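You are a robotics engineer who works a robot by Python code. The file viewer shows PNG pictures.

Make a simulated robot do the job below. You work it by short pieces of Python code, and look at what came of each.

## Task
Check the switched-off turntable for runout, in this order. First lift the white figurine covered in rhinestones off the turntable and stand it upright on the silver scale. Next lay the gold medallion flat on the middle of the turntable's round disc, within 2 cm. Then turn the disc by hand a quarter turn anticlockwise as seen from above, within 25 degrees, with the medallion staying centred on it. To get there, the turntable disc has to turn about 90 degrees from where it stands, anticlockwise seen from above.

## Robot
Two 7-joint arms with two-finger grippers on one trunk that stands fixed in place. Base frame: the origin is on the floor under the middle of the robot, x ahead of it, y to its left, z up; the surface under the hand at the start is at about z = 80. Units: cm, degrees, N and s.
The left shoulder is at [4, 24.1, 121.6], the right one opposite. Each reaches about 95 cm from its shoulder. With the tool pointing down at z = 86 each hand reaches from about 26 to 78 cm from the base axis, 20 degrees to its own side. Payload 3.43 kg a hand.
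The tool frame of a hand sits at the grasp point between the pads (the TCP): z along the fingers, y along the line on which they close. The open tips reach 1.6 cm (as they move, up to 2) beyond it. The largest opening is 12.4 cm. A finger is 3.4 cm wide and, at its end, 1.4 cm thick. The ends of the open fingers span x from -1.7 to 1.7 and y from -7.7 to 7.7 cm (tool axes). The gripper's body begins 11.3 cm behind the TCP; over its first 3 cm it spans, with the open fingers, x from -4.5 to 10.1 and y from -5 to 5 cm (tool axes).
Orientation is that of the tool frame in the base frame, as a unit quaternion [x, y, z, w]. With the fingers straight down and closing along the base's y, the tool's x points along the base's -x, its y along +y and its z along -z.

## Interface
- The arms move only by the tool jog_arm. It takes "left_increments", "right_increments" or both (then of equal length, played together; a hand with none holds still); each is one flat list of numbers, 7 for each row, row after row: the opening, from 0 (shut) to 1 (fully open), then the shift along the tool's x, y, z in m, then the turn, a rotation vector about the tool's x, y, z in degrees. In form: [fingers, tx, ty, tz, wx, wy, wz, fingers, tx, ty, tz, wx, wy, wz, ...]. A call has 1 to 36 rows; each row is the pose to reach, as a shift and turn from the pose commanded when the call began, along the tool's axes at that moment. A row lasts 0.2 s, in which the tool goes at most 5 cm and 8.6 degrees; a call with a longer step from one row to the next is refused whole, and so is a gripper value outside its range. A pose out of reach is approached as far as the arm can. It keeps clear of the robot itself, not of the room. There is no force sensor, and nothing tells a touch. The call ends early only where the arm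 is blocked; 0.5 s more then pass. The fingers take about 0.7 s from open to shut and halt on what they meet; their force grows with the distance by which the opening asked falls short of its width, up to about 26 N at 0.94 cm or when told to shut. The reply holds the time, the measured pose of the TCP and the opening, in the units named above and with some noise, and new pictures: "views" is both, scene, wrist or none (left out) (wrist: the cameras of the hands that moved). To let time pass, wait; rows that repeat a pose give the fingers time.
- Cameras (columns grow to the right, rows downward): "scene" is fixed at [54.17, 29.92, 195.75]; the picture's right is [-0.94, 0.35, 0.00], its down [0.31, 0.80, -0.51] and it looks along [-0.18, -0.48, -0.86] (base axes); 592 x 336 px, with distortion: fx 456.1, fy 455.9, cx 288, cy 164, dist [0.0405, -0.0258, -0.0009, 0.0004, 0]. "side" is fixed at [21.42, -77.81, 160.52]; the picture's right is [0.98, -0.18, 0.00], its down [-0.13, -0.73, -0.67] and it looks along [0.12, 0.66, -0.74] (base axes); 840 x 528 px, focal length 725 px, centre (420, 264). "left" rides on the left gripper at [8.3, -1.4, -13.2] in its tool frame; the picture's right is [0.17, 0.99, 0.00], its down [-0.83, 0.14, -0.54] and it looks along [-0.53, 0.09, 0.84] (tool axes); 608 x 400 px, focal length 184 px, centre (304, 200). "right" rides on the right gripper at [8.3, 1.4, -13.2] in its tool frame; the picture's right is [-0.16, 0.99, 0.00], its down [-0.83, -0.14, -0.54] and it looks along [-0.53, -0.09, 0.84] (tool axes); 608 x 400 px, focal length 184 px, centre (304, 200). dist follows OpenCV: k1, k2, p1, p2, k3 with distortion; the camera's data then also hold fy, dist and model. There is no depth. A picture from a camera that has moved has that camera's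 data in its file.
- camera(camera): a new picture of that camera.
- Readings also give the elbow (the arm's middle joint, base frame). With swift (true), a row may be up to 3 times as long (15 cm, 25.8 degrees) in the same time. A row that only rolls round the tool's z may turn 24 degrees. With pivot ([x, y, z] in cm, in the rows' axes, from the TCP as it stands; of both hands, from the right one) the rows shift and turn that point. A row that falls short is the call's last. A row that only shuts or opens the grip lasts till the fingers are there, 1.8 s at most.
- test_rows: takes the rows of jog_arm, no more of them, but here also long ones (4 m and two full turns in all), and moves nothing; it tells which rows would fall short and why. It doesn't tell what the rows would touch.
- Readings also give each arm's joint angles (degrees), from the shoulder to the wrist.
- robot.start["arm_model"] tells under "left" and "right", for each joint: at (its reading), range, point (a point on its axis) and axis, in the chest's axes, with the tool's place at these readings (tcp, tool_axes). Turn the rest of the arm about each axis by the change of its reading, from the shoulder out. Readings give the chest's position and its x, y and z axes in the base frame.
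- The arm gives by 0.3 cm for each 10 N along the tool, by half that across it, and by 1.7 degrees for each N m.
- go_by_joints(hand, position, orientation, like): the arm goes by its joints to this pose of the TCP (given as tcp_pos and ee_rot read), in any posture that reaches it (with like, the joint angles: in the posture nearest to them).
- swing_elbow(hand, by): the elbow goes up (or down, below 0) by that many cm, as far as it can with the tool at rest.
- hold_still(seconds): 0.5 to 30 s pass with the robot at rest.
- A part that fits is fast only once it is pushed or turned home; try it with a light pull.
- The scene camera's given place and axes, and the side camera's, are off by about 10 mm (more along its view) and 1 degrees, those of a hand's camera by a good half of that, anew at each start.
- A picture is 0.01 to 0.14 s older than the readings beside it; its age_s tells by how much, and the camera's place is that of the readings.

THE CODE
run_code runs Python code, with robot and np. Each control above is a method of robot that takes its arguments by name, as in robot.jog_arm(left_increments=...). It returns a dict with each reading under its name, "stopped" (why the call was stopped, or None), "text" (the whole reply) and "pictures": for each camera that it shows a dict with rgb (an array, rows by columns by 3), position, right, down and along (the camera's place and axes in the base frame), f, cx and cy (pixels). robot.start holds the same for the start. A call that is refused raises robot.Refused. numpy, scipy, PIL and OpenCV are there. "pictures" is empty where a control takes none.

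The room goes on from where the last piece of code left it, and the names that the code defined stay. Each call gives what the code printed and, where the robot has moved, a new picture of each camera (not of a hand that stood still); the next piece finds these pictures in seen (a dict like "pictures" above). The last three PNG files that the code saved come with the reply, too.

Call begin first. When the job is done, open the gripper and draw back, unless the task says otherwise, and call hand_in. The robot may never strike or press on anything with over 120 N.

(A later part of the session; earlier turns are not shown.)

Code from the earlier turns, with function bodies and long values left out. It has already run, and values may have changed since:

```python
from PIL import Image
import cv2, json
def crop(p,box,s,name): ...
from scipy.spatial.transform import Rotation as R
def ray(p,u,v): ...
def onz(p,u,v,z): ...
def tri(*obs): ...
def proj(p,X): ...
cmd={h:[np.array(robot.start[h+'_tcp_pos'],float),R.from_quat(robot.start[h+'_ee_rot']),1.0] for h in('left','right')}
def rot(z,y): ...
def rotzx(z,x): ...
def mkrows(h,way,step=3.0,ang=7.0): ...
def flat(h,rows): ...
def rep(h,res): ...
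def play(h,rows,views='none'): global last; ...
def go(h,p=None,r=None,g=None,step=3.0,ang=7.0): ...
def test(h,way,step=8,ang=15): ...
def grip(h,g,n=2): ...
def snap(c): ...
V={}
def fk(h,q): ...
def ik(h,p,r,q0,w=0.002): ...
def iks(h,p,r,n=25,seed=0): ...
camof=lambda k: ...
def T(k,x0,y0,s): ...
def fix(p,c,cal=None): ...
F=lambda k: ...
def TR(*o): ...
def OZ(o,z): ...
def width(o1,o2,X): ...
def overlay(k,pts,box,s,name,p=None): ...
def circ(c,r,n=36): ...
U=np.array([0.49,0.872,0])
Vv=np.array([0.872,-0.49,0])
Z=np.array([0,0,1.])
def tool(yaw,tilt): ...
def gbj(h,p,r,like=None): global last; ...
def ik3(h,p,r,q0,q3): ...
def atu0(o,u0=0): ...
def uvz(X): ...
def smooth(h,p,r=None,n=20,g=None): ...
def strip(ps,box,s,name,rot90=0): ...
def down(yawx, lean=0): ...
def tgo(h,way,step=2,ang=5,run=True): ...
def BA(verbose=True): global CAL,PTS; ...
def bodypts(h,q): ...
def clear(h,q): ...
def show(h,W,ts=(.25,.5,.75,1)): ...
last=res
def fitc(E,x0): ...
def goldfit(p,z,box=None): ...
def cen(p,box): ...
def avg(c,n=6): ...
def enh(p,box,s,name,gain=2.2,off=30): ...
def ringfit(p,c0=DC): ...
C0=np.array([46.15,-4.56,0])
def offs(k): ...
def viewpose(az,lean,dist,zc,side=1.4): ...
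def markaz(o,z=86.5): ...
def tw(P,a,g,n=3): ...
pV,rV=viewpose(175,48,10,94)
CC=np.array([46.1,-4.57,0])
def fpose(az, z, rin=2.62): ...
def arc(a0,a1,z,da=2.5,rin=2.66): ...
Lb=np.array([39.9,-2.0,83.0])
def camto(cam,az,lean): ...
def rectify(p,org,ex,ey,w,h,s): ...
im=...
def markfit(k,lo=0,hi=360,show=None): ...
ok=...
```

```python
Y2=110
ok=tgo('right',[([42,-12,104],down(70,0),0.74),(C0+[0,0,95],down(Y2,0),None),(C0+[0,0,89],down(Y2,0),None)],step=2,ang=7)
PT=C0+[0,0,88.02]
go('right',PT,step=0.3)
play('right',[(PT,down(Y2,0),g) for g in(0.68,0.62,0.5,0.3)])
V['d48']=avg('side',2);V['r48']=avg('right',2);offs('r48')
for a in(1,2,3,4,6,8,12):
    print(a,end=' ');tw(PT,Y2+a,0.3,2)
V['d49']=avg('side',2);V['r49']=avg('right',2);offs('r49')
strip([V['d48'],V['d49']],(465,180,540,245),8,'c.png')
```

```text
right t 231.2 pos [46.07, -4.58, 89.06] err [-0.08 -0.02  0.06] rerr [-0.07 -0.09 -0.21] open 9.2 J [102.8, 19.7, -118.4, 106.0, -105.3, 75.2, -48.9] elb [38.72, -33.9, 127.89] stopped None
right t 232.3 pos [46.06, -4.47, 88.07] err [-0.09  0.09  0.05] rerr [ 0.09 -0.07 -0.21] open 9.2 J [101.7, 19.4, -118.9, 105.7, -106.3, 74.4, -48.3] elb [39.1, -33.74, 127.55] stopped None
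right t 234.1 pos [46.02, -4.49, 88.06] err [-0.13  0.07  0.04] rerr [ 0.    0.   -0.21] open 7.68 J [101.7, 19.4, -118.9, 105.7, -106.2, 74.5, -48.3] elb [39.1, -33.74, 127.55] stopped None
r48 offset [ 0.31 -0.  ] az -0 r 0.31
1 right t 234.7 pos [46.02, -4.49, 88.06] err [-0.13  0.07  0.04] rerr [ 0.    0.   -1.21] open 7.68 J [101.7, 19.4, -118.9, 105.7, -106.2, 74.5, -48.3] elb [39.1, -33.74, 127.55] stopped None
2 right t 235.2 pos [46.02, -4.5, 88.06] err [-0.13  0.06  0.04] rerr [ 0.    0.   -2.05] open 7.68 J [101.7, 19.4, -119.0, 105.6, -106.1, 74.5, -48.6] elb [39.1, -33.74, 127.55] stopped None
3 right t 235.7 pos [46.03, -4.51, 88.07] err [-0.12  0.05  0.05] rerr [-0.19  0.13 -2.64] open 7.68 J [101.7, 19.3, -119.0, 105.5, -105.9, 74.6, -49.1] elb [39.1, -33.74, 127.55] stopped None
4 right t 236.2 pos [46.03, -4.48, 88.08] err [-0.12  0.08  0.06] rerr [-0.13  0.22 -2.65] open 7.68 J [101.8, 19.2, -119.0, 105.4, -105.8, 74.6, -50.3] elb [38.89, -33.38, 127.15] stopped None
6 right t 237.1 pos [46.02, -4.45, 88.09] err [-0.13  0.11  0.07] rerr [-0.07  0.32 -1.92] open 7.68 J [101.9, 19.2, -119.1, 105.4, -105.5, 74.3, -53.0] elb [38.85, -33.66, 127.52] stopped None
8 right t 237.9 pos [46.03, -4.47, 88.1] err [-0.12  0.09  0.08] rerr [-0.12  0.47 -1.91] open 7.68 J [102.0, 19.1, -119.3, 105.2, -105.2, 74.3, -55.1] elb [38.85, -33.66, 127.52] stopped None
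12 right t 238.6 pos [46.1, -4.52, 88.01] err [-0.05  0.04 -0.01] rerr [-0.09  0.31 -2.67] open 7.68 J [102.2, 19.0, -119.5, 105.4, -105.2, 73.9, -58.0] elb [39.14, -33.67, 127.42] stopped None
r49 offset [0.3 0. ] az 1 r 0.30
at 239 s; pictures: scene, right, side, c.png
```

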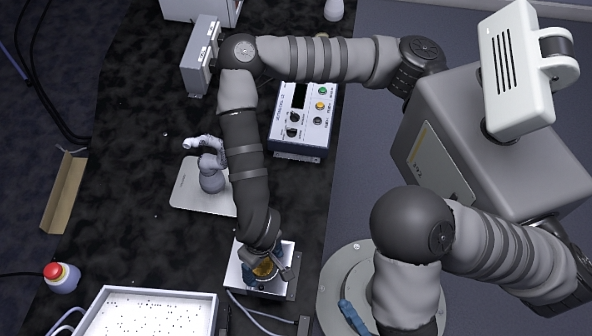

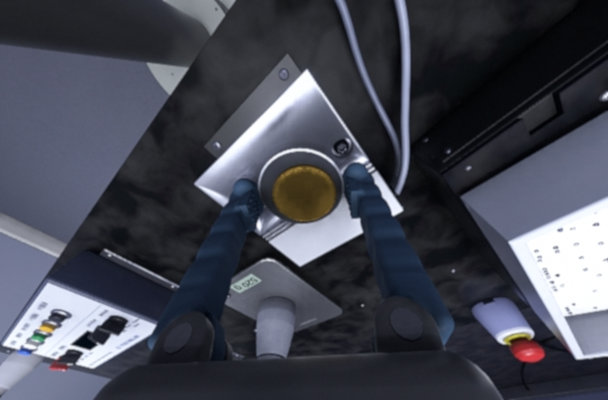

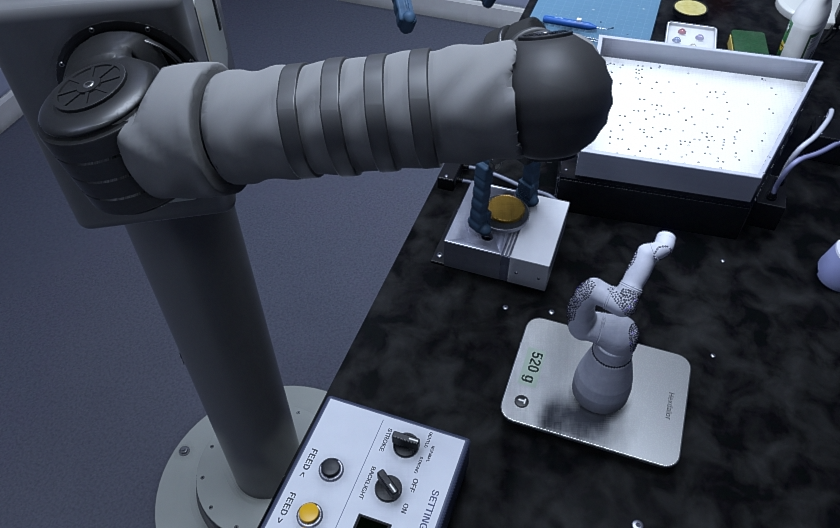

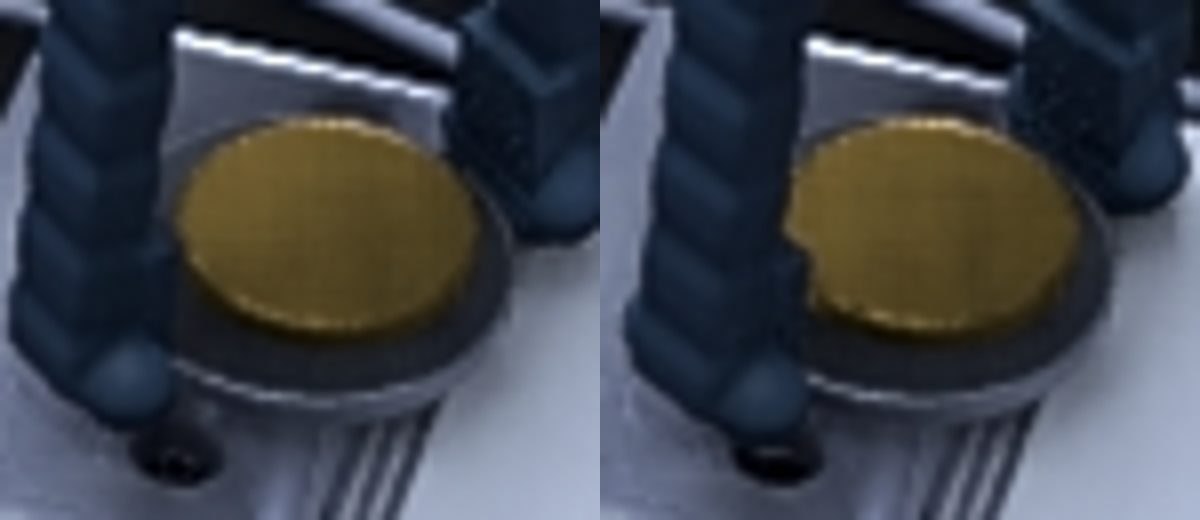

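```python
play('right',[(PT,down(Y2+9.5,0),g) for g in(0.3,0.3,0.65,0.8)])
go('right',C0+[0,0,92],step=1)
KT=np.array([0,-6.97,0.87])
def er(a): return np.array([np.cos(np.radians(a)),np.sin(np.radians(a)),0])
def kpose(A,rK,zK,tilt=3):
    r=down(A-90,0);t=np.cross(Z,er(A))
    r=R.from_rotvec(t*np.radians(tilt))*r      # lowers the pushing finger, raises the idle one
    K=CC+er(A)*rK+[0,0,zK]
    return K-r.apply(KT),r
p_,r_=kpose(120,5.3,86.85);print(p_,p_+r_.apply(KT),p_+r_.apply(KT*[1,-1,1]))
A0=120
tgo('right',[(kpose(A0,5.4,90.5)[0],kpose(A0,5.4,90.5)[1],1.0)],step=1,ang=7)
go('right',*kpose(A0,5.4,87.3),step=0.6)
def Kmeas(res):
    r=R.from_quat(res['right_ee_rot']);K=np.array(res['right_tcp_pos'])+r.apply(KT);d=K-CC
    return np.hypot(d[0],d[1]),np.degrees(np.arctan2(d[1],d[0]))%360,K[2]
for z in(87.0,86.85,86.7,86.55,86.4):
    res=play('right',[(*kpose(A0,5.4,z),1.0)]*2);km=Kmeas(res);print(z,np.array(km))
    if km[2]-z>0.2:break
```

```text
right t 240.2 pos [46.12, -4.59, 88.07] err [-0.03 -0.03  0.05] rerr [-0.04  0.16  0.09] open 9.87 J [102.9, 18.7, -120.4, 105.6, -104.5, 72.9, -57.8] elb [39.19, -33.31, 128.15] stopped None
right t 241.5 pos [46.22, -4.58, 91.97] err [ 0.07 -0.02 -0.03] rerr [-0.04  0.16  0.09] open 9.87 J [106.9, 19.8, -118.4, 106.9, -101.5, 76.1, -60.1] elb [38.15, -33.88, 130.65] stopped None
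[46.91 -5.97 88.08] [43.45  0.02 86.85] [ 50.41 -12.04  87.58]
right t 244.6 pos [46.92, -5.81, 91.81] err [0.06 0.07 0.08] rerr [ 0.09  0.23 -0.1 ] open 12.34 J [102.5, 21.8, -113.6, 106.6, -109.9, 84.4, 27.5] elb [38.57, -34.97, 127.66] stopped None
right t 246.2 pos [46.72, -5.88, 88.58] err [-0.14  0.    0.05] rerr [0.09 0.24 0.01] open 12.34 J [99.3, 21.2, -115.0, 105.6, -112.3, 82.1, 29.0] elb [38.9, -34.87, 125.88] stopped None
right t 246.8 pos [46.82, -5.84, 88.21] err [-0.04  0.04 -0.02] rerr [0.09 0.24 0.01] open 12.34 J [98.9, 21.1, -115.2, 105.5, -112.5, 81.9, 29.2] elb [39.01, -34.96, 125.57] stopped None
87.0 [  5.46 120.17  87.  ]
right t 247.3 pos [46.87, -5.89, 88.06] err [ 0.01 -0.01 -0.02] rerr [0.09 0.24 0.01] open 12.34 J [98.7, 21.1, -115.2, 105.4, -112.7, 81.7, 29.3] elb [39.1, -34.72, 125.61] stopped None
86.85 [  5.39 119.98  86.85]
right t 247.7 pos [46.92, -5.8, 87.95] err [0.06 0.08 0.02] rerr [0.09 0.24 0.01] open 12.34 J [98.6, 21.1, -115.3, 105.4, -112.8, 81.6, 29.3] elb [39.11, -34.66, 125.38] stopped None
86.7 [  5.44 119.05  86.74]
right t 248.2 pos [46.93, -5.81, 87.91] err [0.07 0.07 0.13] rerr [0.28 0.41 0.01] open 12.34 J [98.5, 21.2, -115.2, 105.4, -112.8, 81.4, 29.2] elb [38.79, -34.86, 125.09] stopped None
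86.55 [  5.44 119.02  86.73]
right t 248.7 pos [46.93, -5.85, 87.78] err [0.07 0.03 0.15] rerr [0.61 0.5  0.16] open 12.34 J [98.4, 21.4, -115.1, 105.3, -112.6, 81.2, 29.0] elb [38.94, -35.03, 125.15] stopped None
86.4 [  5.41 119.39  86.64]
at 249 s; pictures: scene, right, side
```

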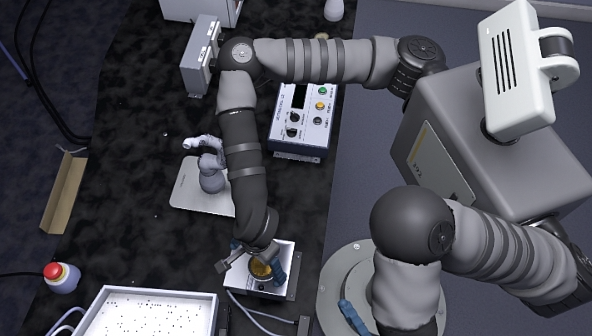

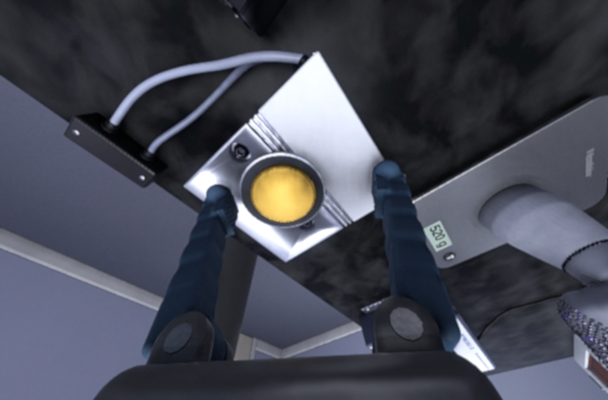

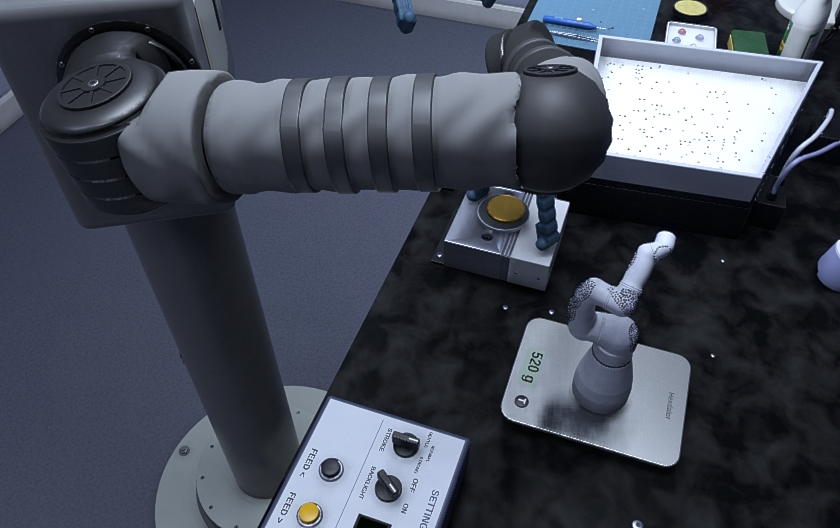

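```python
def kstep(A,rK,zK,rv=np.zeros(3),dt=0.0,n=2,tilt=3):
    global last
    p_,r_=kpose(A,rK,zK,tilt);K=p_+r_.apply(KT)+dt*np.cross(Z,er(A))
    r2=R.from_rotvec(np.radians(rv))*r_;p2=K-r2.apply(KT)
    rows=[(p2,r2,1.0)]*n
    res=robot.jog_arm(right_increments=flat('right',rows));last=res;cmd['right']=[p2,r2,1.0]
    rm=R.from_quat(res['right_ee_rot']);pm=np.array(res['right_tcp_pos']);B=np.array([er(A),np.cross(Z,er(A)),Z])
    e=B@(pm-p2);w=B@(rm*r2.inv()).as_rotvec(degrees=True);km=np.array(Kmeas(res))
    Fe=e/[0.015,0.015,0.03]
    print('A %.1f K'%A,km,'F',Fe.round(0),'w',w.round(1),'open',res['right_opening'],res['stopped'])
    return res,km,Fe,B@(rm*r_.inv()).as_rotvec(degrees=True)
for rK in(5.4,5.1,4.9,4.75,4.6,4.45,4.3,4.15,4.0):
    res,km,Fe,w=kstep(A0,rK,86.72)
    if res['stopped'] or Fe[0]>35:break
```

```text
A 120.0 K [  5.41 119.17  86.63] F [ 0. -6. -5.] w [ 0.2 -0.6  0. ] open 12.34 None
A 120.0 K [  5.1  119.7   86.66] F [-1. -1. -3.] w [ 0.3 -0.2 -0.1] open 12.4 None
A 120.0 K [  4.89 119.55  86.7 ] F [-1. -2. -1.] w [ 0.2 -0.1 -0.1] open 12.36 None
A 120.0 K [  4.8  119.34  86.72] F [ 3. -3. -0.] w [ 0.2 -0.1 -0.1] open 12.36 None
A 120.0 K [  4.73 119.54  86.64] F [ 8. -2. -3.] w [ 0.2 -0.1 -0.1] open 12.4 None
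A 120.0 K [  4.72 119.51  86.64] F [18. -2. -3.] w [ 0.3 -0.2 -0.1] open 12.4 None
A 120.0 K [  4.72 119.74  86.66] F [27. -3. -4.] w [ 0.1 -0.4  0.2] open 12.4 None
A 120.0 K [  4.71 119.82  86.66] F [37. -2. -4.] w [ 0.2 -0.6  0.2] open 12.4 None
at 253 s; pictures: scene, right, side
```

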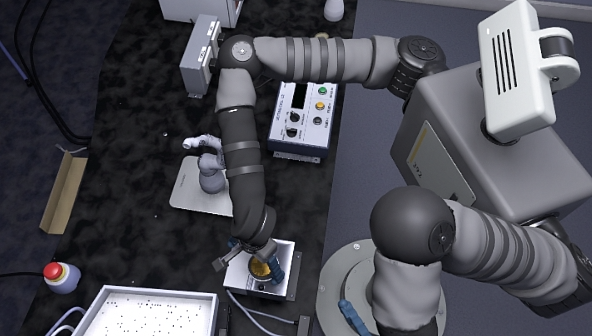

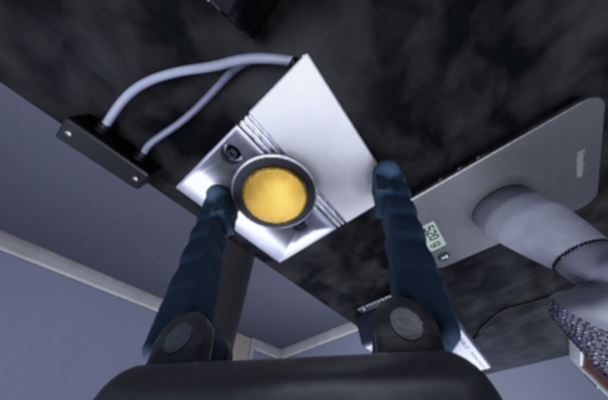

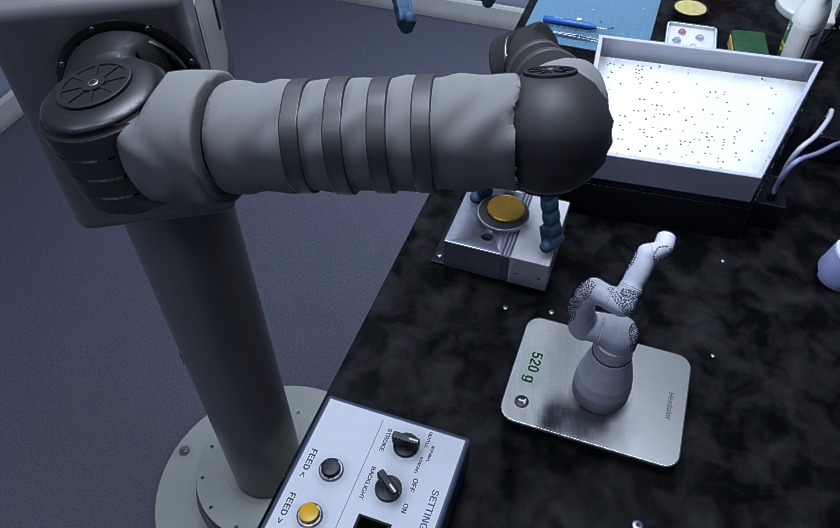

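```python
st=dict(dt=0.0,rv=np.zeros(3),z=86.65)
def roll(As,Fr,gain=0.6,fmax=100):
    for A in As:
        B=np.array([er(A),np.cross(Z,er(A)),Z])
        res,km,Fe,w=kstep(A,4.72-Fr*0.015,st['z'],B.T@st['rv'],st['dt'])
        if res['stopped'] or np.linalg.norm(Fe)>fmax or km[0]<4.45 or km[2]>87.05:
            print('ABORT',res['text'] if res['stopped'] else '');return False
        st['dt']=float(np.clip(st['dt']+gain*np.radians(A-km[1])*4.72,-0.3,1.0))
        st['rv']=np.clip(st['rv']-gain*w,-7,7)
        st['z']=float(np.clip(st['z']+gain*np.clip(86.68-km[2],-0.3,0.03),85.7,86.75))
    print(st);return True
ok=roll([120],48) and roll([120],60) and roll(np.arange(122,141,2),60)
V['r50']=avg('right',2);V['d50']=avg('side',2);offs('r50')
```

```text
A 120.0 K [  4.7  119.59  86.66] F [46. -3. -2.] w [ 0.3 -0.6  0. ] open 12.4 None
{'dt': 0.02025980400602676, 'rv': array([-0.17,  0.35, -0.01]), 'z': 86.66358050819089}
A 120.0 K [  4.68 119.54  86.63] F [57. -4. -2.] w [ 0.1 -0.2  0.1] open 12.4 None
{'dt': 0.04280687942552801, 'rv': array([-0.11,  0.28, -0.04]), 'z': 86.68158050819089}
A 122.0 K [  4.57 118.87  86.77] F [ 49. -16.   1.] w [-0.1 -0.4 -0.4] open 12.4 None
A 124.0 K [  4.59 120.45  86.67] F [ 50. -25.  -0.] w [-0.4 -0.4 -0.9] open 12.4 None
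A 126.0 K [  4.7  120.92  86.71] F [ 57. -39.   1.] w [-0.6 -0.3 -1.5] open 12.4 None
A 128.0 K [  4.76 130.16  86.73] F [ 62. -18.   2.] w [-0.6 -0.5 -1.3] open 12.4 None
A 130.0 K [  4.69 128.36  86.7 ] F [ 57. -34.   2.] w [-0.4 -0.4 -1.1] open 12.4 None
A 132.0 K [  4.72 130.92  86.69] F [ 59. -33.   1.] w [-0.7 -0.6 -1.5] open 12.4 None
A 134.0 K [  4.63 131.84  86.77] F [ 53. -40.   3.] w [-0.6 -0.7 -1.8] open 12.4 None
A 136.0 K [  4.63 135.81  86.74] F [ 53. -37.   5.] w [-0.7 -0.5 -1.7] open 12.4 None
A 138.0 K [  4.63 139.1   86.75] F [ 53. -33.   5.] w [-0.3 -0.8 -1.5] open 12.4 None
A 140.0 K [  4.8  142.53  86.71] F [ 64. -22.   5.] w [-0.6 -1.  -1.3] open 12.4 None
{'dt': 0.5892528920106681, 'rv': array([0.56, 0.89, 1.38]), 'z': 86.43162713990633}
r50 offset [ 0.25 -0.16] az -32 r 0.30
at 261 s; pictures: scene, right, side
```

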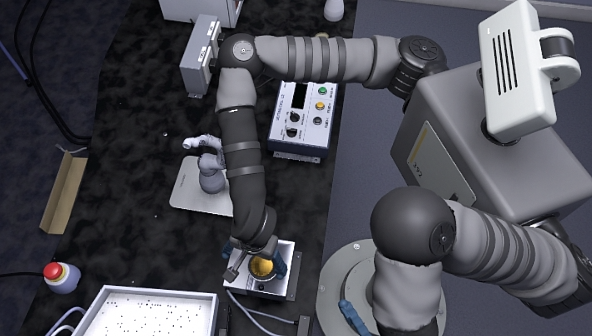

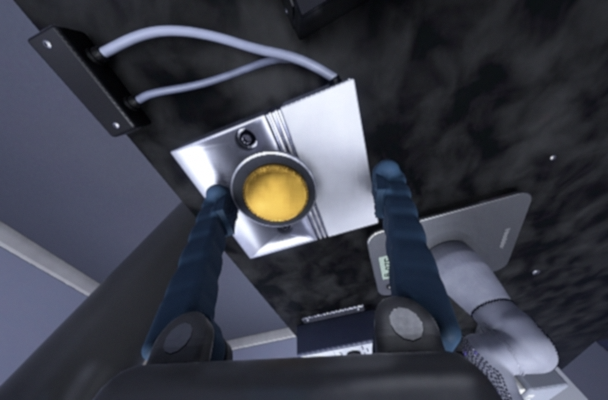

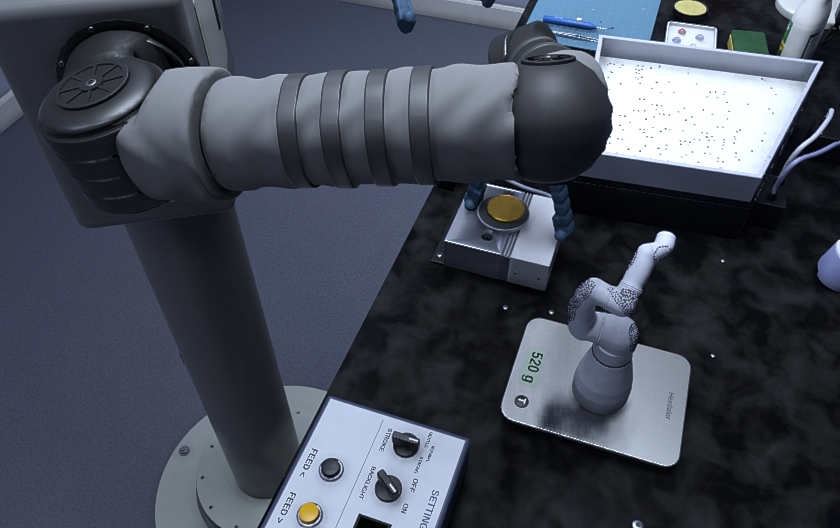

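```python
A=141
kstep(A,4.4,86.6,dt=0.1);kstep(A,5.0,86.75);kstep(A,5.6,86.85)
p_,r_=kpose(A,5.6,86.85);p_=p_+[0,0,0.1]
res=play('right',[(p_,r_,0.90)]*3);o0=res['right_opening']
for d in(0.2,0.4,0.6,0.8,1.0,1.2,1.4,1.6):
    pc=p_-er(A)*d
    res=robot.jog_arm(right_increments=flat('right',[(pc,r_,0.90)]*3));last=res;cmd['right']=[pc,r_,0.90]
    B=np.array([er(A),np.cross(Z,er(A)),Z]);e=B@(np.array(res['right_tcp_pos'])-pc);w=B@(R.from_quat(res['right_ee_rot'])*r_.inv()).as_rotvec(degrees=True)
    print(d,'e',e,'w',w,'dopen',round(res['right_opening']-o0,2),res['stopped'])
    if res['stopped'] or e[0]>0.9:break
play('right',[(p_,r_,0.9)]*3)
```

```text
A 141.0 K [  4.8  142.84  86.7 ] F [26.  3.  2.] w [-0.  -0.4  0.1] open 12.4 None
A 141.0 K [  5.06 141.55  86.77] F [4. 4. 1.] w [-0.1 -0.  -0. ] open 12.34 None
A 141.0 K [  5.68 141.9   86.82] F [ 5.  6. -1.] w [-0.1 -0.  -0. ] open 12.34 None
right t 263.6 pos [47.1, -5.39, 88.15] err [-0.02  0.01 -0.03] rerr [ 0.1  -0.04  0.08] open 11.17 J [100.1, 20.3, -116.7, 105.8, -111.8, 79.0, 10.1] elb [38.88, -34.18, 126.41] stopped None
0.2 e [ 0.08 -0.01 -0.  ] w [-0.11 -0.03 -0.02] dopen 0.0 None
0.4 e [ 0.21 -0.01 -0.02] w [-0.06  0.07  0.08] dopen 0.01 None
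0.6 e [ 0.38 -0.01 -0.03] w [-0.   -0.34 -0.07] dopen 0.11 None
0.8 e [ 0.44 -0.01 -0.17] w [ 0.   -0.33  0.08] dopen 0.21 None
1.0 e [ 0.59 -0.01 -0.18] w [ 0.06 -0.49  0.18] dopen 0.24 None
1.2 e [ 0.71 -0.15 -0.1 ] w [ 0.06 -0.49  0.18] dopen 0.31 None
1.4 e [ 0.86 -0.15 -0.11] w [ 0.17 -0.54  0.33] dopen 0.37 None
1.6 e [ 0.96 -0.03 -0.25] w [ 0.07 -0.74  0.33] dopen 0.42 None
right t 270.3 pos [47.14, -5.39, 88.16] err [ 0.02  0.01 -0.02] rerr [-0.   -0.09  0.08] open 11.22 J [100.7, 20.0, -117.4, 105.7, -111.2, 78.2, 10.3] elb [38.98, -34.02, 126.69] stopped None
at 270 s; pictures: scene, right, side
```

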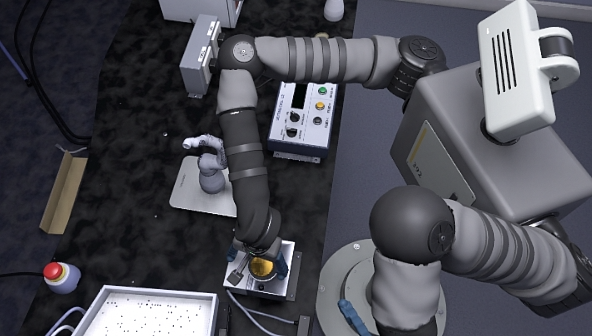

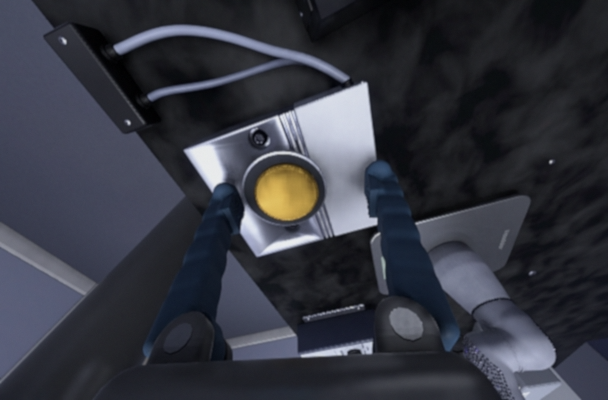

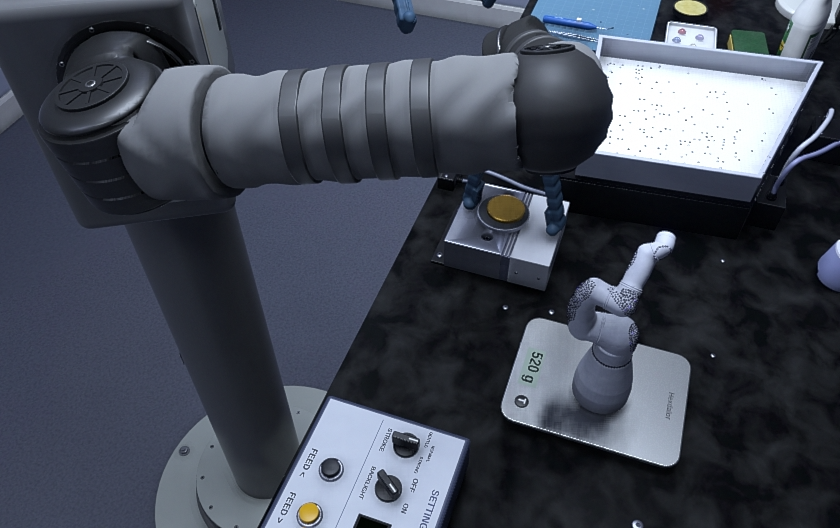

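```python
go('right',cmd['right'][0]+[0,0,5],step=1)
sel=OZ(('s47',262+333/8,45+228/8),87.5);print(sel)
for p_,r_ in(camto(sel+[12,8,19],20,5),camto(sel+[12,4,19],0,5),camto(sel+[14,10,21],30,8)):
    print(p_)
    tgo('right',[([42,-12,104],down(50,0),0.9),([36,-24,113],down(20,-3),None),([32,-42,113],down(10,0),None),(p_,r_,None)],step=3,ang=8,run=False)
```

```text
right t 271.8 pos [47.09, -5.39, 93.15] err [-0.03  0.01 -0.03] rerr [ 0.09 -0.04  0.34] open 11.22 J [105.7, 21.2, -114.9, 107.3, -107.3, 82.1, 7.4] elb [38.19, -34.69, 129.86] stopped None
[ 14.75 -58.4   87.5 ]
[ 17.42 -52.31  94.07]
ok
[ 17.33 -53.    94.07]
ok
[ 19.34 -52.22  96.58]
ok
at 272 s; pictures: scene, right, side
```

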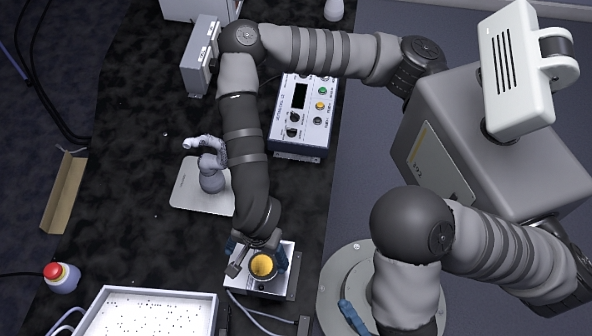

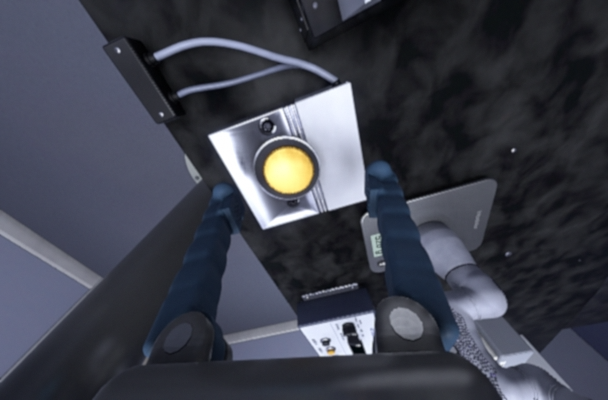

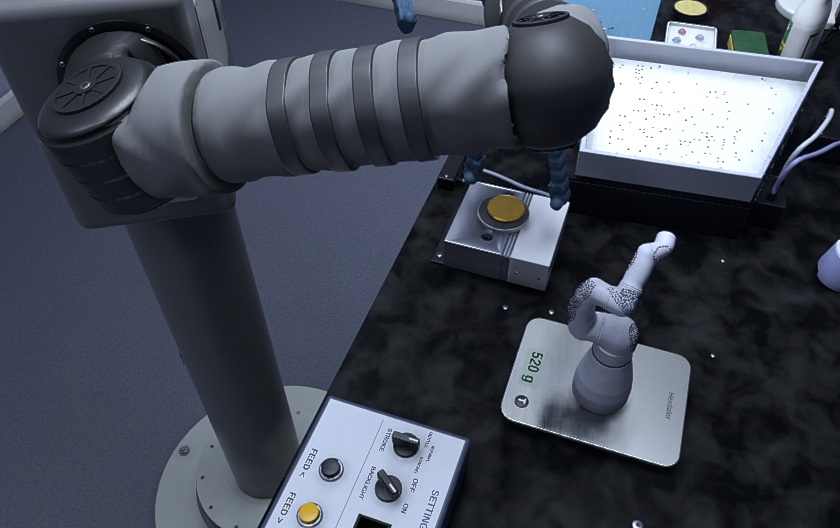

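```python
p_,r_=camto(sel+[13,8,20.5],15,5)
ok=tgo('right',[([42,-12,104],down(50,0),0.9),([36,-24,113],down(20,-3),None),([32,-42,113],down(10,0),None)],step=3,ang=8)
if ok: ok=tgo('right',[(p_+[0,0,6],r_,None),(p_,r_,None)],step=2.5)
if ok:
    V['r51']=avg('right',6)
    im=rectify(F('r51'),np.array([sel[0],sel[1],86.9])+U*12+Vv*8,-U,-Vv,20,18,50)
    Image.fromarray(np.clip(im,0,255).astype(np.uint8)).save('a.png')
```

```text
right t 276.1 pos [31.89, -41.83, 112.91] err [-0.11  0.17 -0.09] rerr [-0.01  0.11  0.21] open 11.22 J [150.0, 87.5, -121.1, 127.4, -127.2, 144.6, -24.6] elb [7.42, -60.59, 124.51] stopped None
right t 279.0 pos [18.43, -51.25, 95.45] err [ 0.14  0.23 -0.12] rerr [-0.15 -0.05 -0.16] open 11.22 J [104.3, 122.3, -101.6, 137.7, -139.3, 125.9, -43.4] elb [-12.31, -56.91, 116.75] stopped None
at 280 s; pictures: scene, right, side, a.png
```

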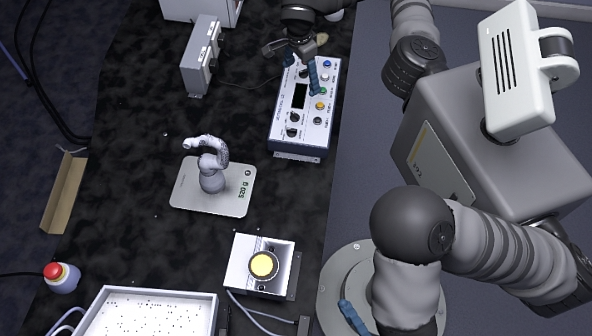

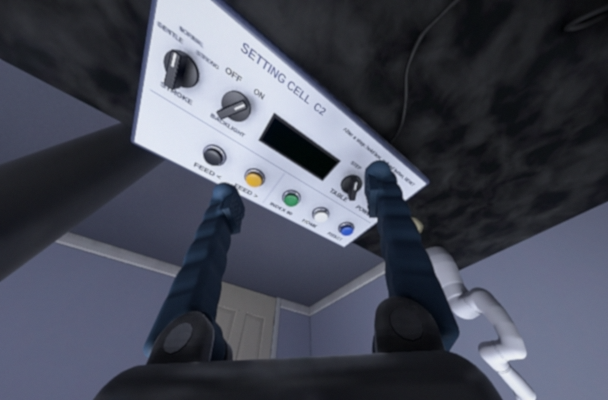

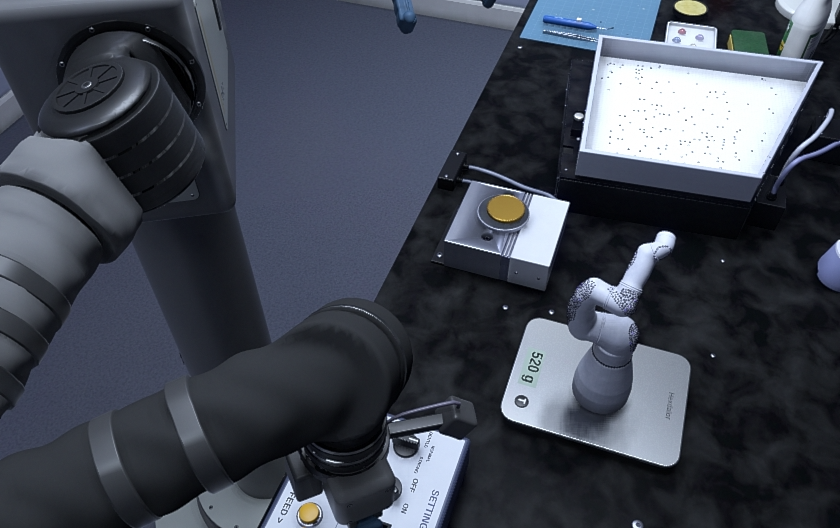

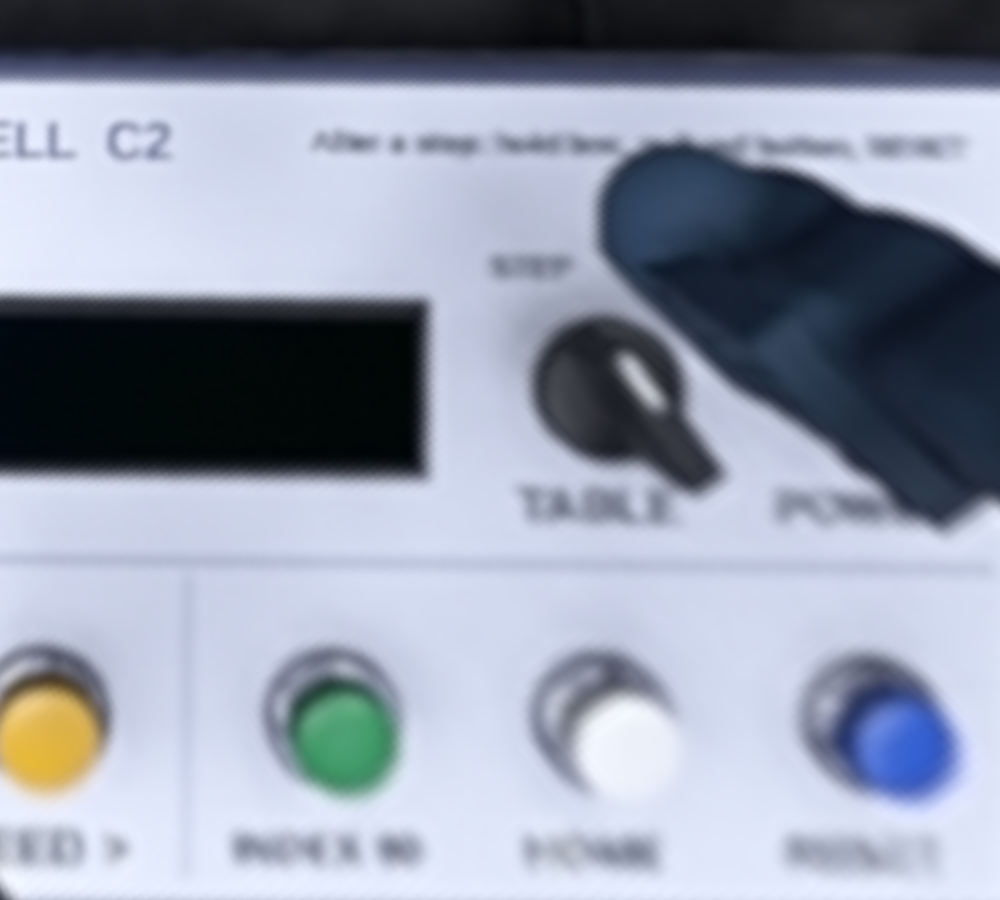

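```python
ok=tgo('right',[(cmd['right'][0]+[1,0,7],None,None),([32,-42,113],down(10,0),None)],step=2.5)
if ok: ok=tgo('right',[([36,-24,114],down(20,-3),None),([42,-12,104],down(50,0),None)],step=3,ang=8)
if ok and last['right_joint angles'][1]<90:
    ok=tgo('right',[(C0+[0,0,97],down(130,0),None),(C0+[0,0,96],down(175,20),0.9),(pV,rV,None)],ang=7)
    if ok:
        V['r52']=avg('right',4);print(markfit('r52',125,200));crop(V['r52'],(220,10,390,160),5,'a.png')
```

```text
right t 282.7 pos [32.0, -41.88, 112.93] err [ 0.    0.12 -0.07] rerr [-0.13  0.22  0.1 ] open 11.22 J [101.3, 87.6, -71.3, 127.2, -131.8, 149.5, -27.8] elb [8.1, -60.75, 123.39] stopped None
right t 285.8 pos [41.95, -11.92, 104.09] err [-0.05  0.08  0.09] rerr [-0.35  0.21 -0.2 ] open 11.22 J [90.9, 37.3, -78.9, 119.7, -126.8, 124.5, -10.4] elb [34.88, -44.11, 122.29] stopped None
right t 291.2 pos [51.53, -6.47, 91.37] err [ 0.16 -0.05  0.03] rerr [-0.13 -0.2  -0.07] open 11.22 J [114.3, 3.4, -140.1, 125.7, -164.3, 85.4, -58.8] elb [38.55, -24.4, 134.49] stopped None
(np.float64(149.97), array([45.99, -4.5 ,  3.76]), 0.183)
at 292 s; pictures: scene, right, side, a.png
```

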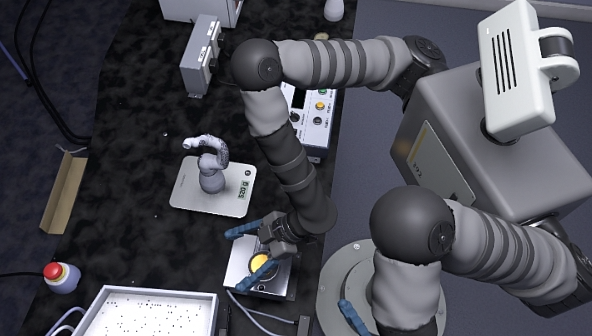

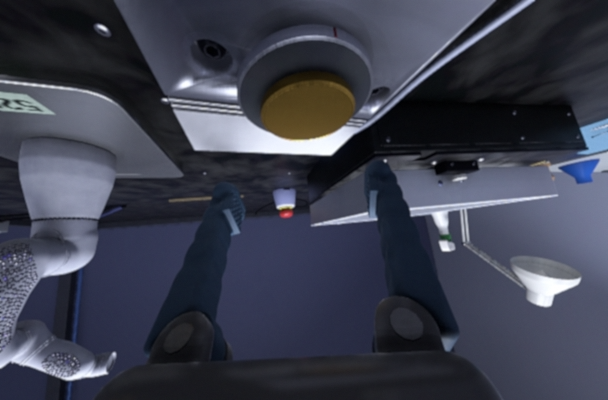

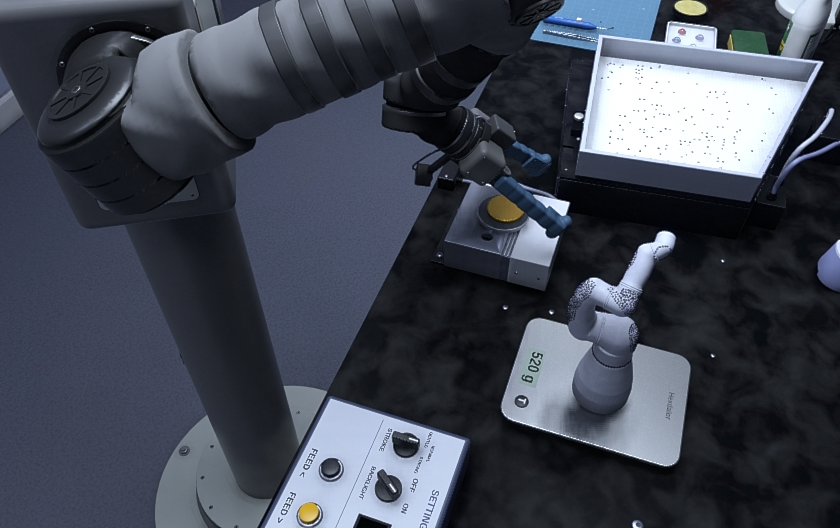

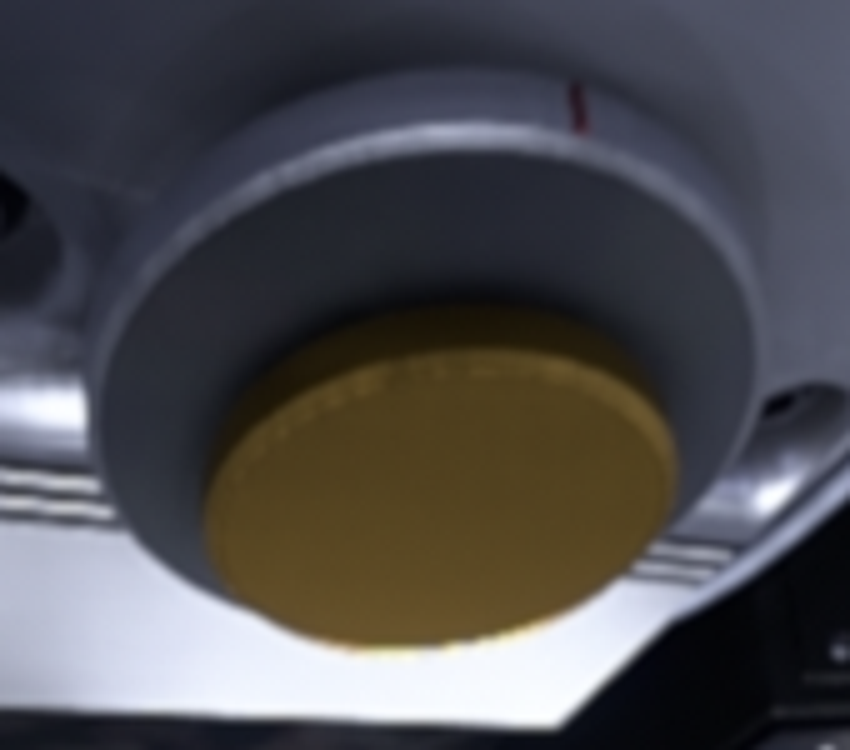

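```python
Y3=110;C0=np.array([46.13,-4.56,0])
tgo('right',[(C0+[0,0,96],down(170,15),0.7),(C0+[0,0,94],down(Y3,0),0.581),(C0+[0,0,90],None,None)],ang=7)
def wstep(yaw,z,g,n=2,off=(0,0)):
    global last
    p_=C0+[off[0],off[1],z];r_=down(yaw,0)
    res=robot.jog_arm(right_increments=flat('right',[(p_,r_,g)]*n));last=res;cmd['right']=[p_,r_,g]
    w=(R.from_quat(res['right_ee_rot'])*r_.inv()).as_rotvec(degrees=True);pm=np.array(res['right_tcp_pos'])
    print('yaw %.1f z %.2f g %.2f'%(yaw,z,g*12.39),'pos',pm,'e',pm-p_,'w',w,'open',res['right_opening'],res['stopped'])
    if res['stopped']:
        print(res['text']);cmd['right']=[pm,R.from_quat(res['right_ee_rot']),g];raise RuntimeError('stopped')
    return pm,w,res['right_opening']
for z in(89.4,89.0,88.75,88.5,88.25):wstep(Y3,z,0.581)
```

```text
right t 295.5 pos [46.21, -4.58, 89.83] err [ 0.08 -0.02 -0.17] rerr [-0.23 -0.12 -0.05] open 7.19 J [105.0, 18.8, -119.7, 106.1, -102.8, 74.1, -49.1] elb [38.77, -33.42, 129.17] stopped None
yaw 110.0 z 89.40 g 7.20 pos [46.18 -4.54 89.33] e [ 0.05  0.02 -0.07] w [-0.16 -0.03 -0.05] open 7.19 None
yaw 110.0 z 89.00 g 7.20 pos [46.23 -4.57 88.99] e [ 0.1  -0.01 -0.01] w [-0.16 -0.03 -0.05] open 7.19 None
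yaw 110.0 z 88.75 g 7.20 pos [46.02 -4.6  88.87] e [-0.11 -0.04  0.12] w [-0.23 -0.12 -0.05] open 7.15 None
yaw 110.0 z 88.50 g 7.20 pos [46.04 -4.59 88.85] e [-0.09 -0.03  0.35] w [-0.35  0.1   0.04] open 7.19 None
yaw 110.0 z 88.25 g 7.20 pos [46.04 -4.59 88.82] e [-0.09 -0.03  0.57] w [-0.22  0.29  0.11] open 7.13 None
at 298 s; pictures: scene, right, side
```

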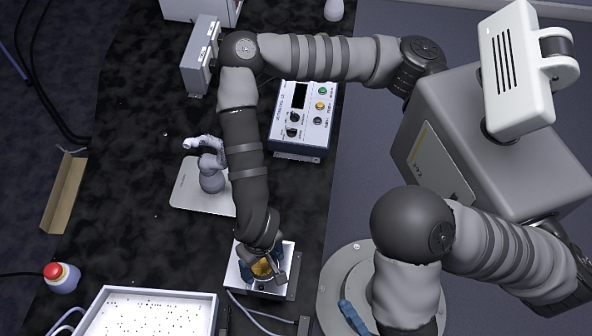

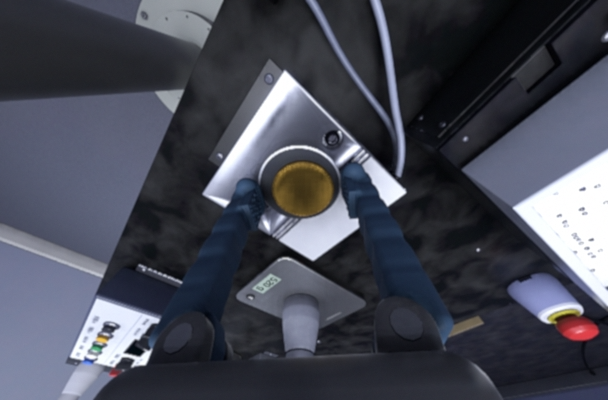

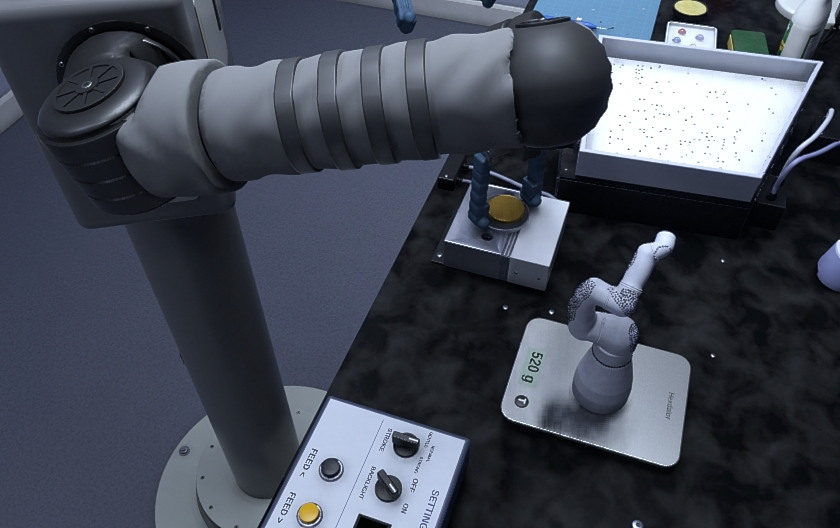

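```python
wstep(Y3,87.85,0.581);wstep(Y3,87.6,0.548,3);wstep(Y3,87.25,0.548);wstep(Y3,87.2,0.505,3)
for a in(1,2,3,4,5,6,8,10):
    pm,w,o=wstep(Y3+a,87.2,0.505)
    if o<6.6 or pm[2]<88.3:break
```

```text
yaw 110.0 z 87.85 g 7.20 pos [46.25 -4.58 88.67] e [ 0.12 -0.02  0.82] w [-0.37  0.68 -0.05] open 7.18 None
yaw 110.0 z 87.60 g 6.79 pos [46.16 -4.42 88.62] e [0.03 0.14 1.02] w [-0.41  1.41  0.11] open 7.18 None
yaw 110.0 z 87.25 g 6.79 pos [46.16 -4.42 88.62] e [0.03 0.14 1.37] w [-0.41  1.41  0.11] open 7.18 None
yaw 110.0 z 87.20 g 6.26 pos [46.23 -4.47 88.65] e [0.1  0.09 1.45] w [-0.59  1.95  0.04] open 7.01 None
yaw 111.0 z 87.20 g 6.26 pos [46.23 -4.47 88.65] e [0.1  0.09 1.45] w [-0.54  2.04 -0.96] open 7.01 None
yaw 112.0 z 87.20 g 6.26 pos [46.24 -4.46 88.65] e [0.11 0.1  1.45] w [-0.69  1.85 -1.89] open 7.01 None
yaw 113.0 z 87.20 g 6.26 pos [46.21 -4.33 88.86] e [0.08 0.23 1.66] w [-0.19  0.54 -1.24] open 6.47 None
at 303 s; pictures: scene, right, side
```

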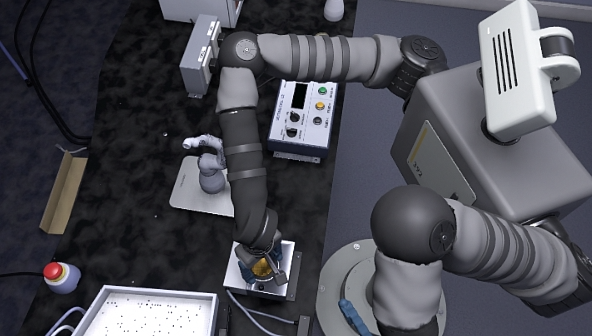

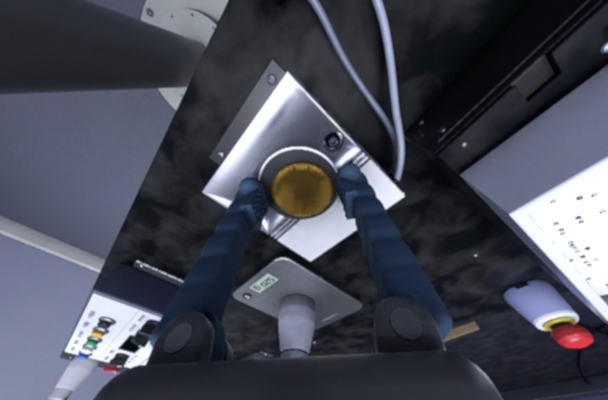

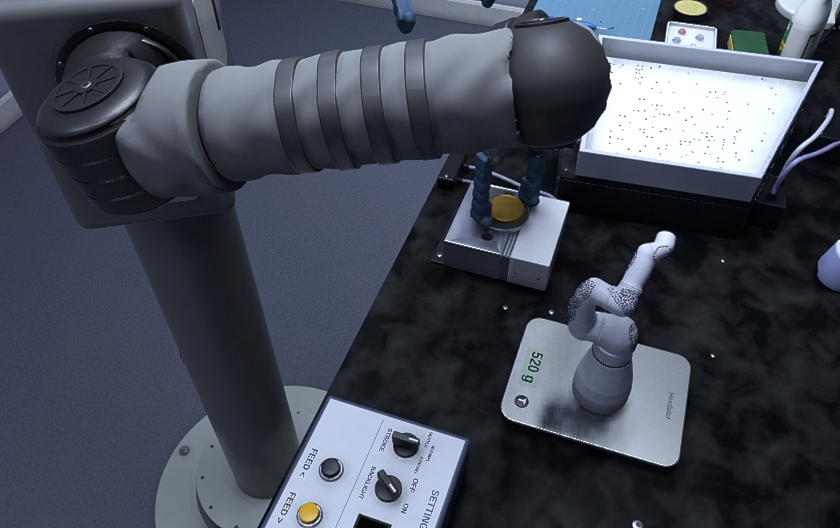

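```python
for a in(4,5,6,7,8):
    pm,w,o=wstep(Y3+a,87.2,0.505)
wstep(Y3+7,88.0,0.505);wstep(Y3+7,88.9,0.505);wstep(Y3+7,91,0.505)
```

```text
yaw 114.0 z 87.20 g 6.26 pos [46.18 -4.31 88.87] e [0.05 0.25 1.67] w [-0.16  0.38 -1.83] open 6.43 None
yaw 115.0 z 87.20 g 6.26 pos [46.16 -4.29 88.89] e [0.03 0.27 1.69] w [ 0.12  0.19 -1.84] open 6.38 None
yaw 116.0 z 87.20 g 6.26 pos [46.17 -4.32 88.79] e [0.04 0.24 1.59] w [-0.13  0.22 -1.92] open 6.35 None
yaw 117.0 z 87.20 g 6.26 pos [46.2  -4.33 88.79] e [0.07 0.23 1.59] w [-0.17  0.38 -2.09] open 6.3 None
yaw 118.0 z 87.20 g 6.26 pos [46.2  -4.33 88.8 ] e [0.07 0.23 1.6 ] w [ 0.02  0.26 -1.91] open 6.28 None
yaw 117.0 z 88.00 g 6.26 pos [46.2  -4.33 88.79] e [0.07 0.23 0.79] w [ 0.06  0.1  -0.76] open 6.28 None
yaw 117.0 z 88.90 g 6.26 pos [46.22 -4.31 88.93] e [0.09 0.25 0.03] w [-0.14  0.22  0.07] open 6.21 None
yaw 117.0 z 91.00 g 6.26 pos [46.05 -4.54 90.98] e [-0.08  0.02 -0.02] w [-0.04  0.16  0.17] open 6.17 None
at 308 s; pictures: scene, right, side
```

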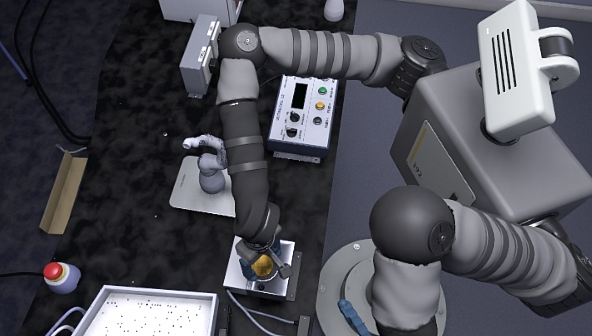

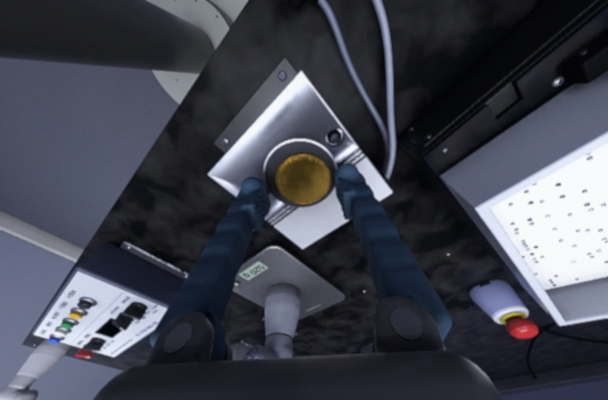

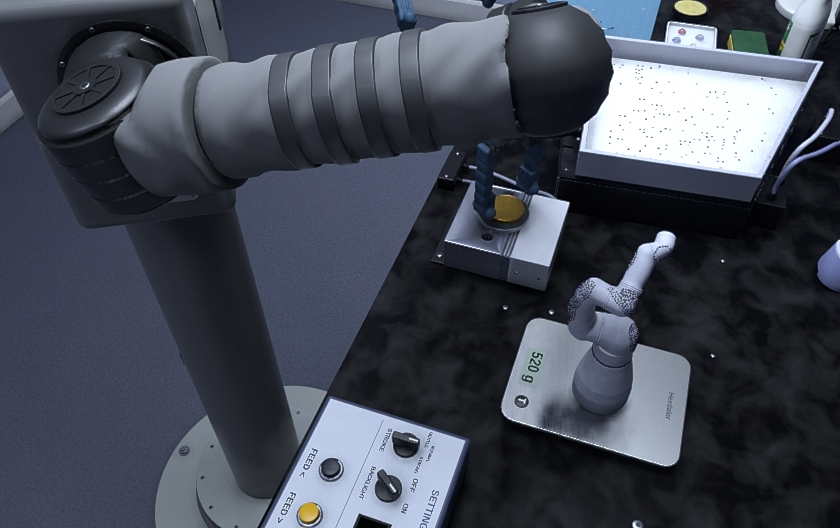

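```python
go('right',C0+[0,0,96],g=0.75,step=2)
print('lamp base',OZ(('l0',273,324),81))
print('lamp head',TR(('r52',540,280),('r46',540,240)) if False else '')
for k in('r38','r42','r52'):print(k,ray(F(k),540,280))
print('tray corners',TR(('l1',261,131),('d15',577,152)),TR(('l1',52,232),('d15',600,37)))
print('bottle',OZ(('l0',240,310),81))
a,d=ray(F('r52'),541,290)
for t in(80,100,120,140):print(a+t*d)
```

```text
right t 308.7 pos [46.1, -4.5, 95.92] err [-0.03  0.06 -0.08] rerr [-0.04  0.16  0.17] open 9.29 J [111.1, 20.3, -116.9, 107.2, -97.6, 78.8, -60.5] elb [37.56, -34.08, 133.16] stopped None
lamp base [130.55  52.28  81.  ]
lamp head 
r38 (array([36.15, -3.13, 94.05]), array([0.77, 0.6 , 0.23]))
r42 (array([36.21, -3.4 , 94.05]), array([0.76, 0.6 , 0.24]))
r52 (array([36.19, -3.35, 94.14]), array([0.77, 0.6 , 0.23]))
tray corners (array([58.05, -0.31, 92.87]), array([0.16, 0.16])) (array([72.66, 30.7 , 91.91]), array([0.09, 0.09]))
bottle [119.31  36.22  81.  ]
[ 97.17  43.97 115.16]
[112.42  55.8  120.41]
[127.66  67.64 125.67]
[142.91  79.47 130.92]
at 309 s; pictures: scene, right, side
```

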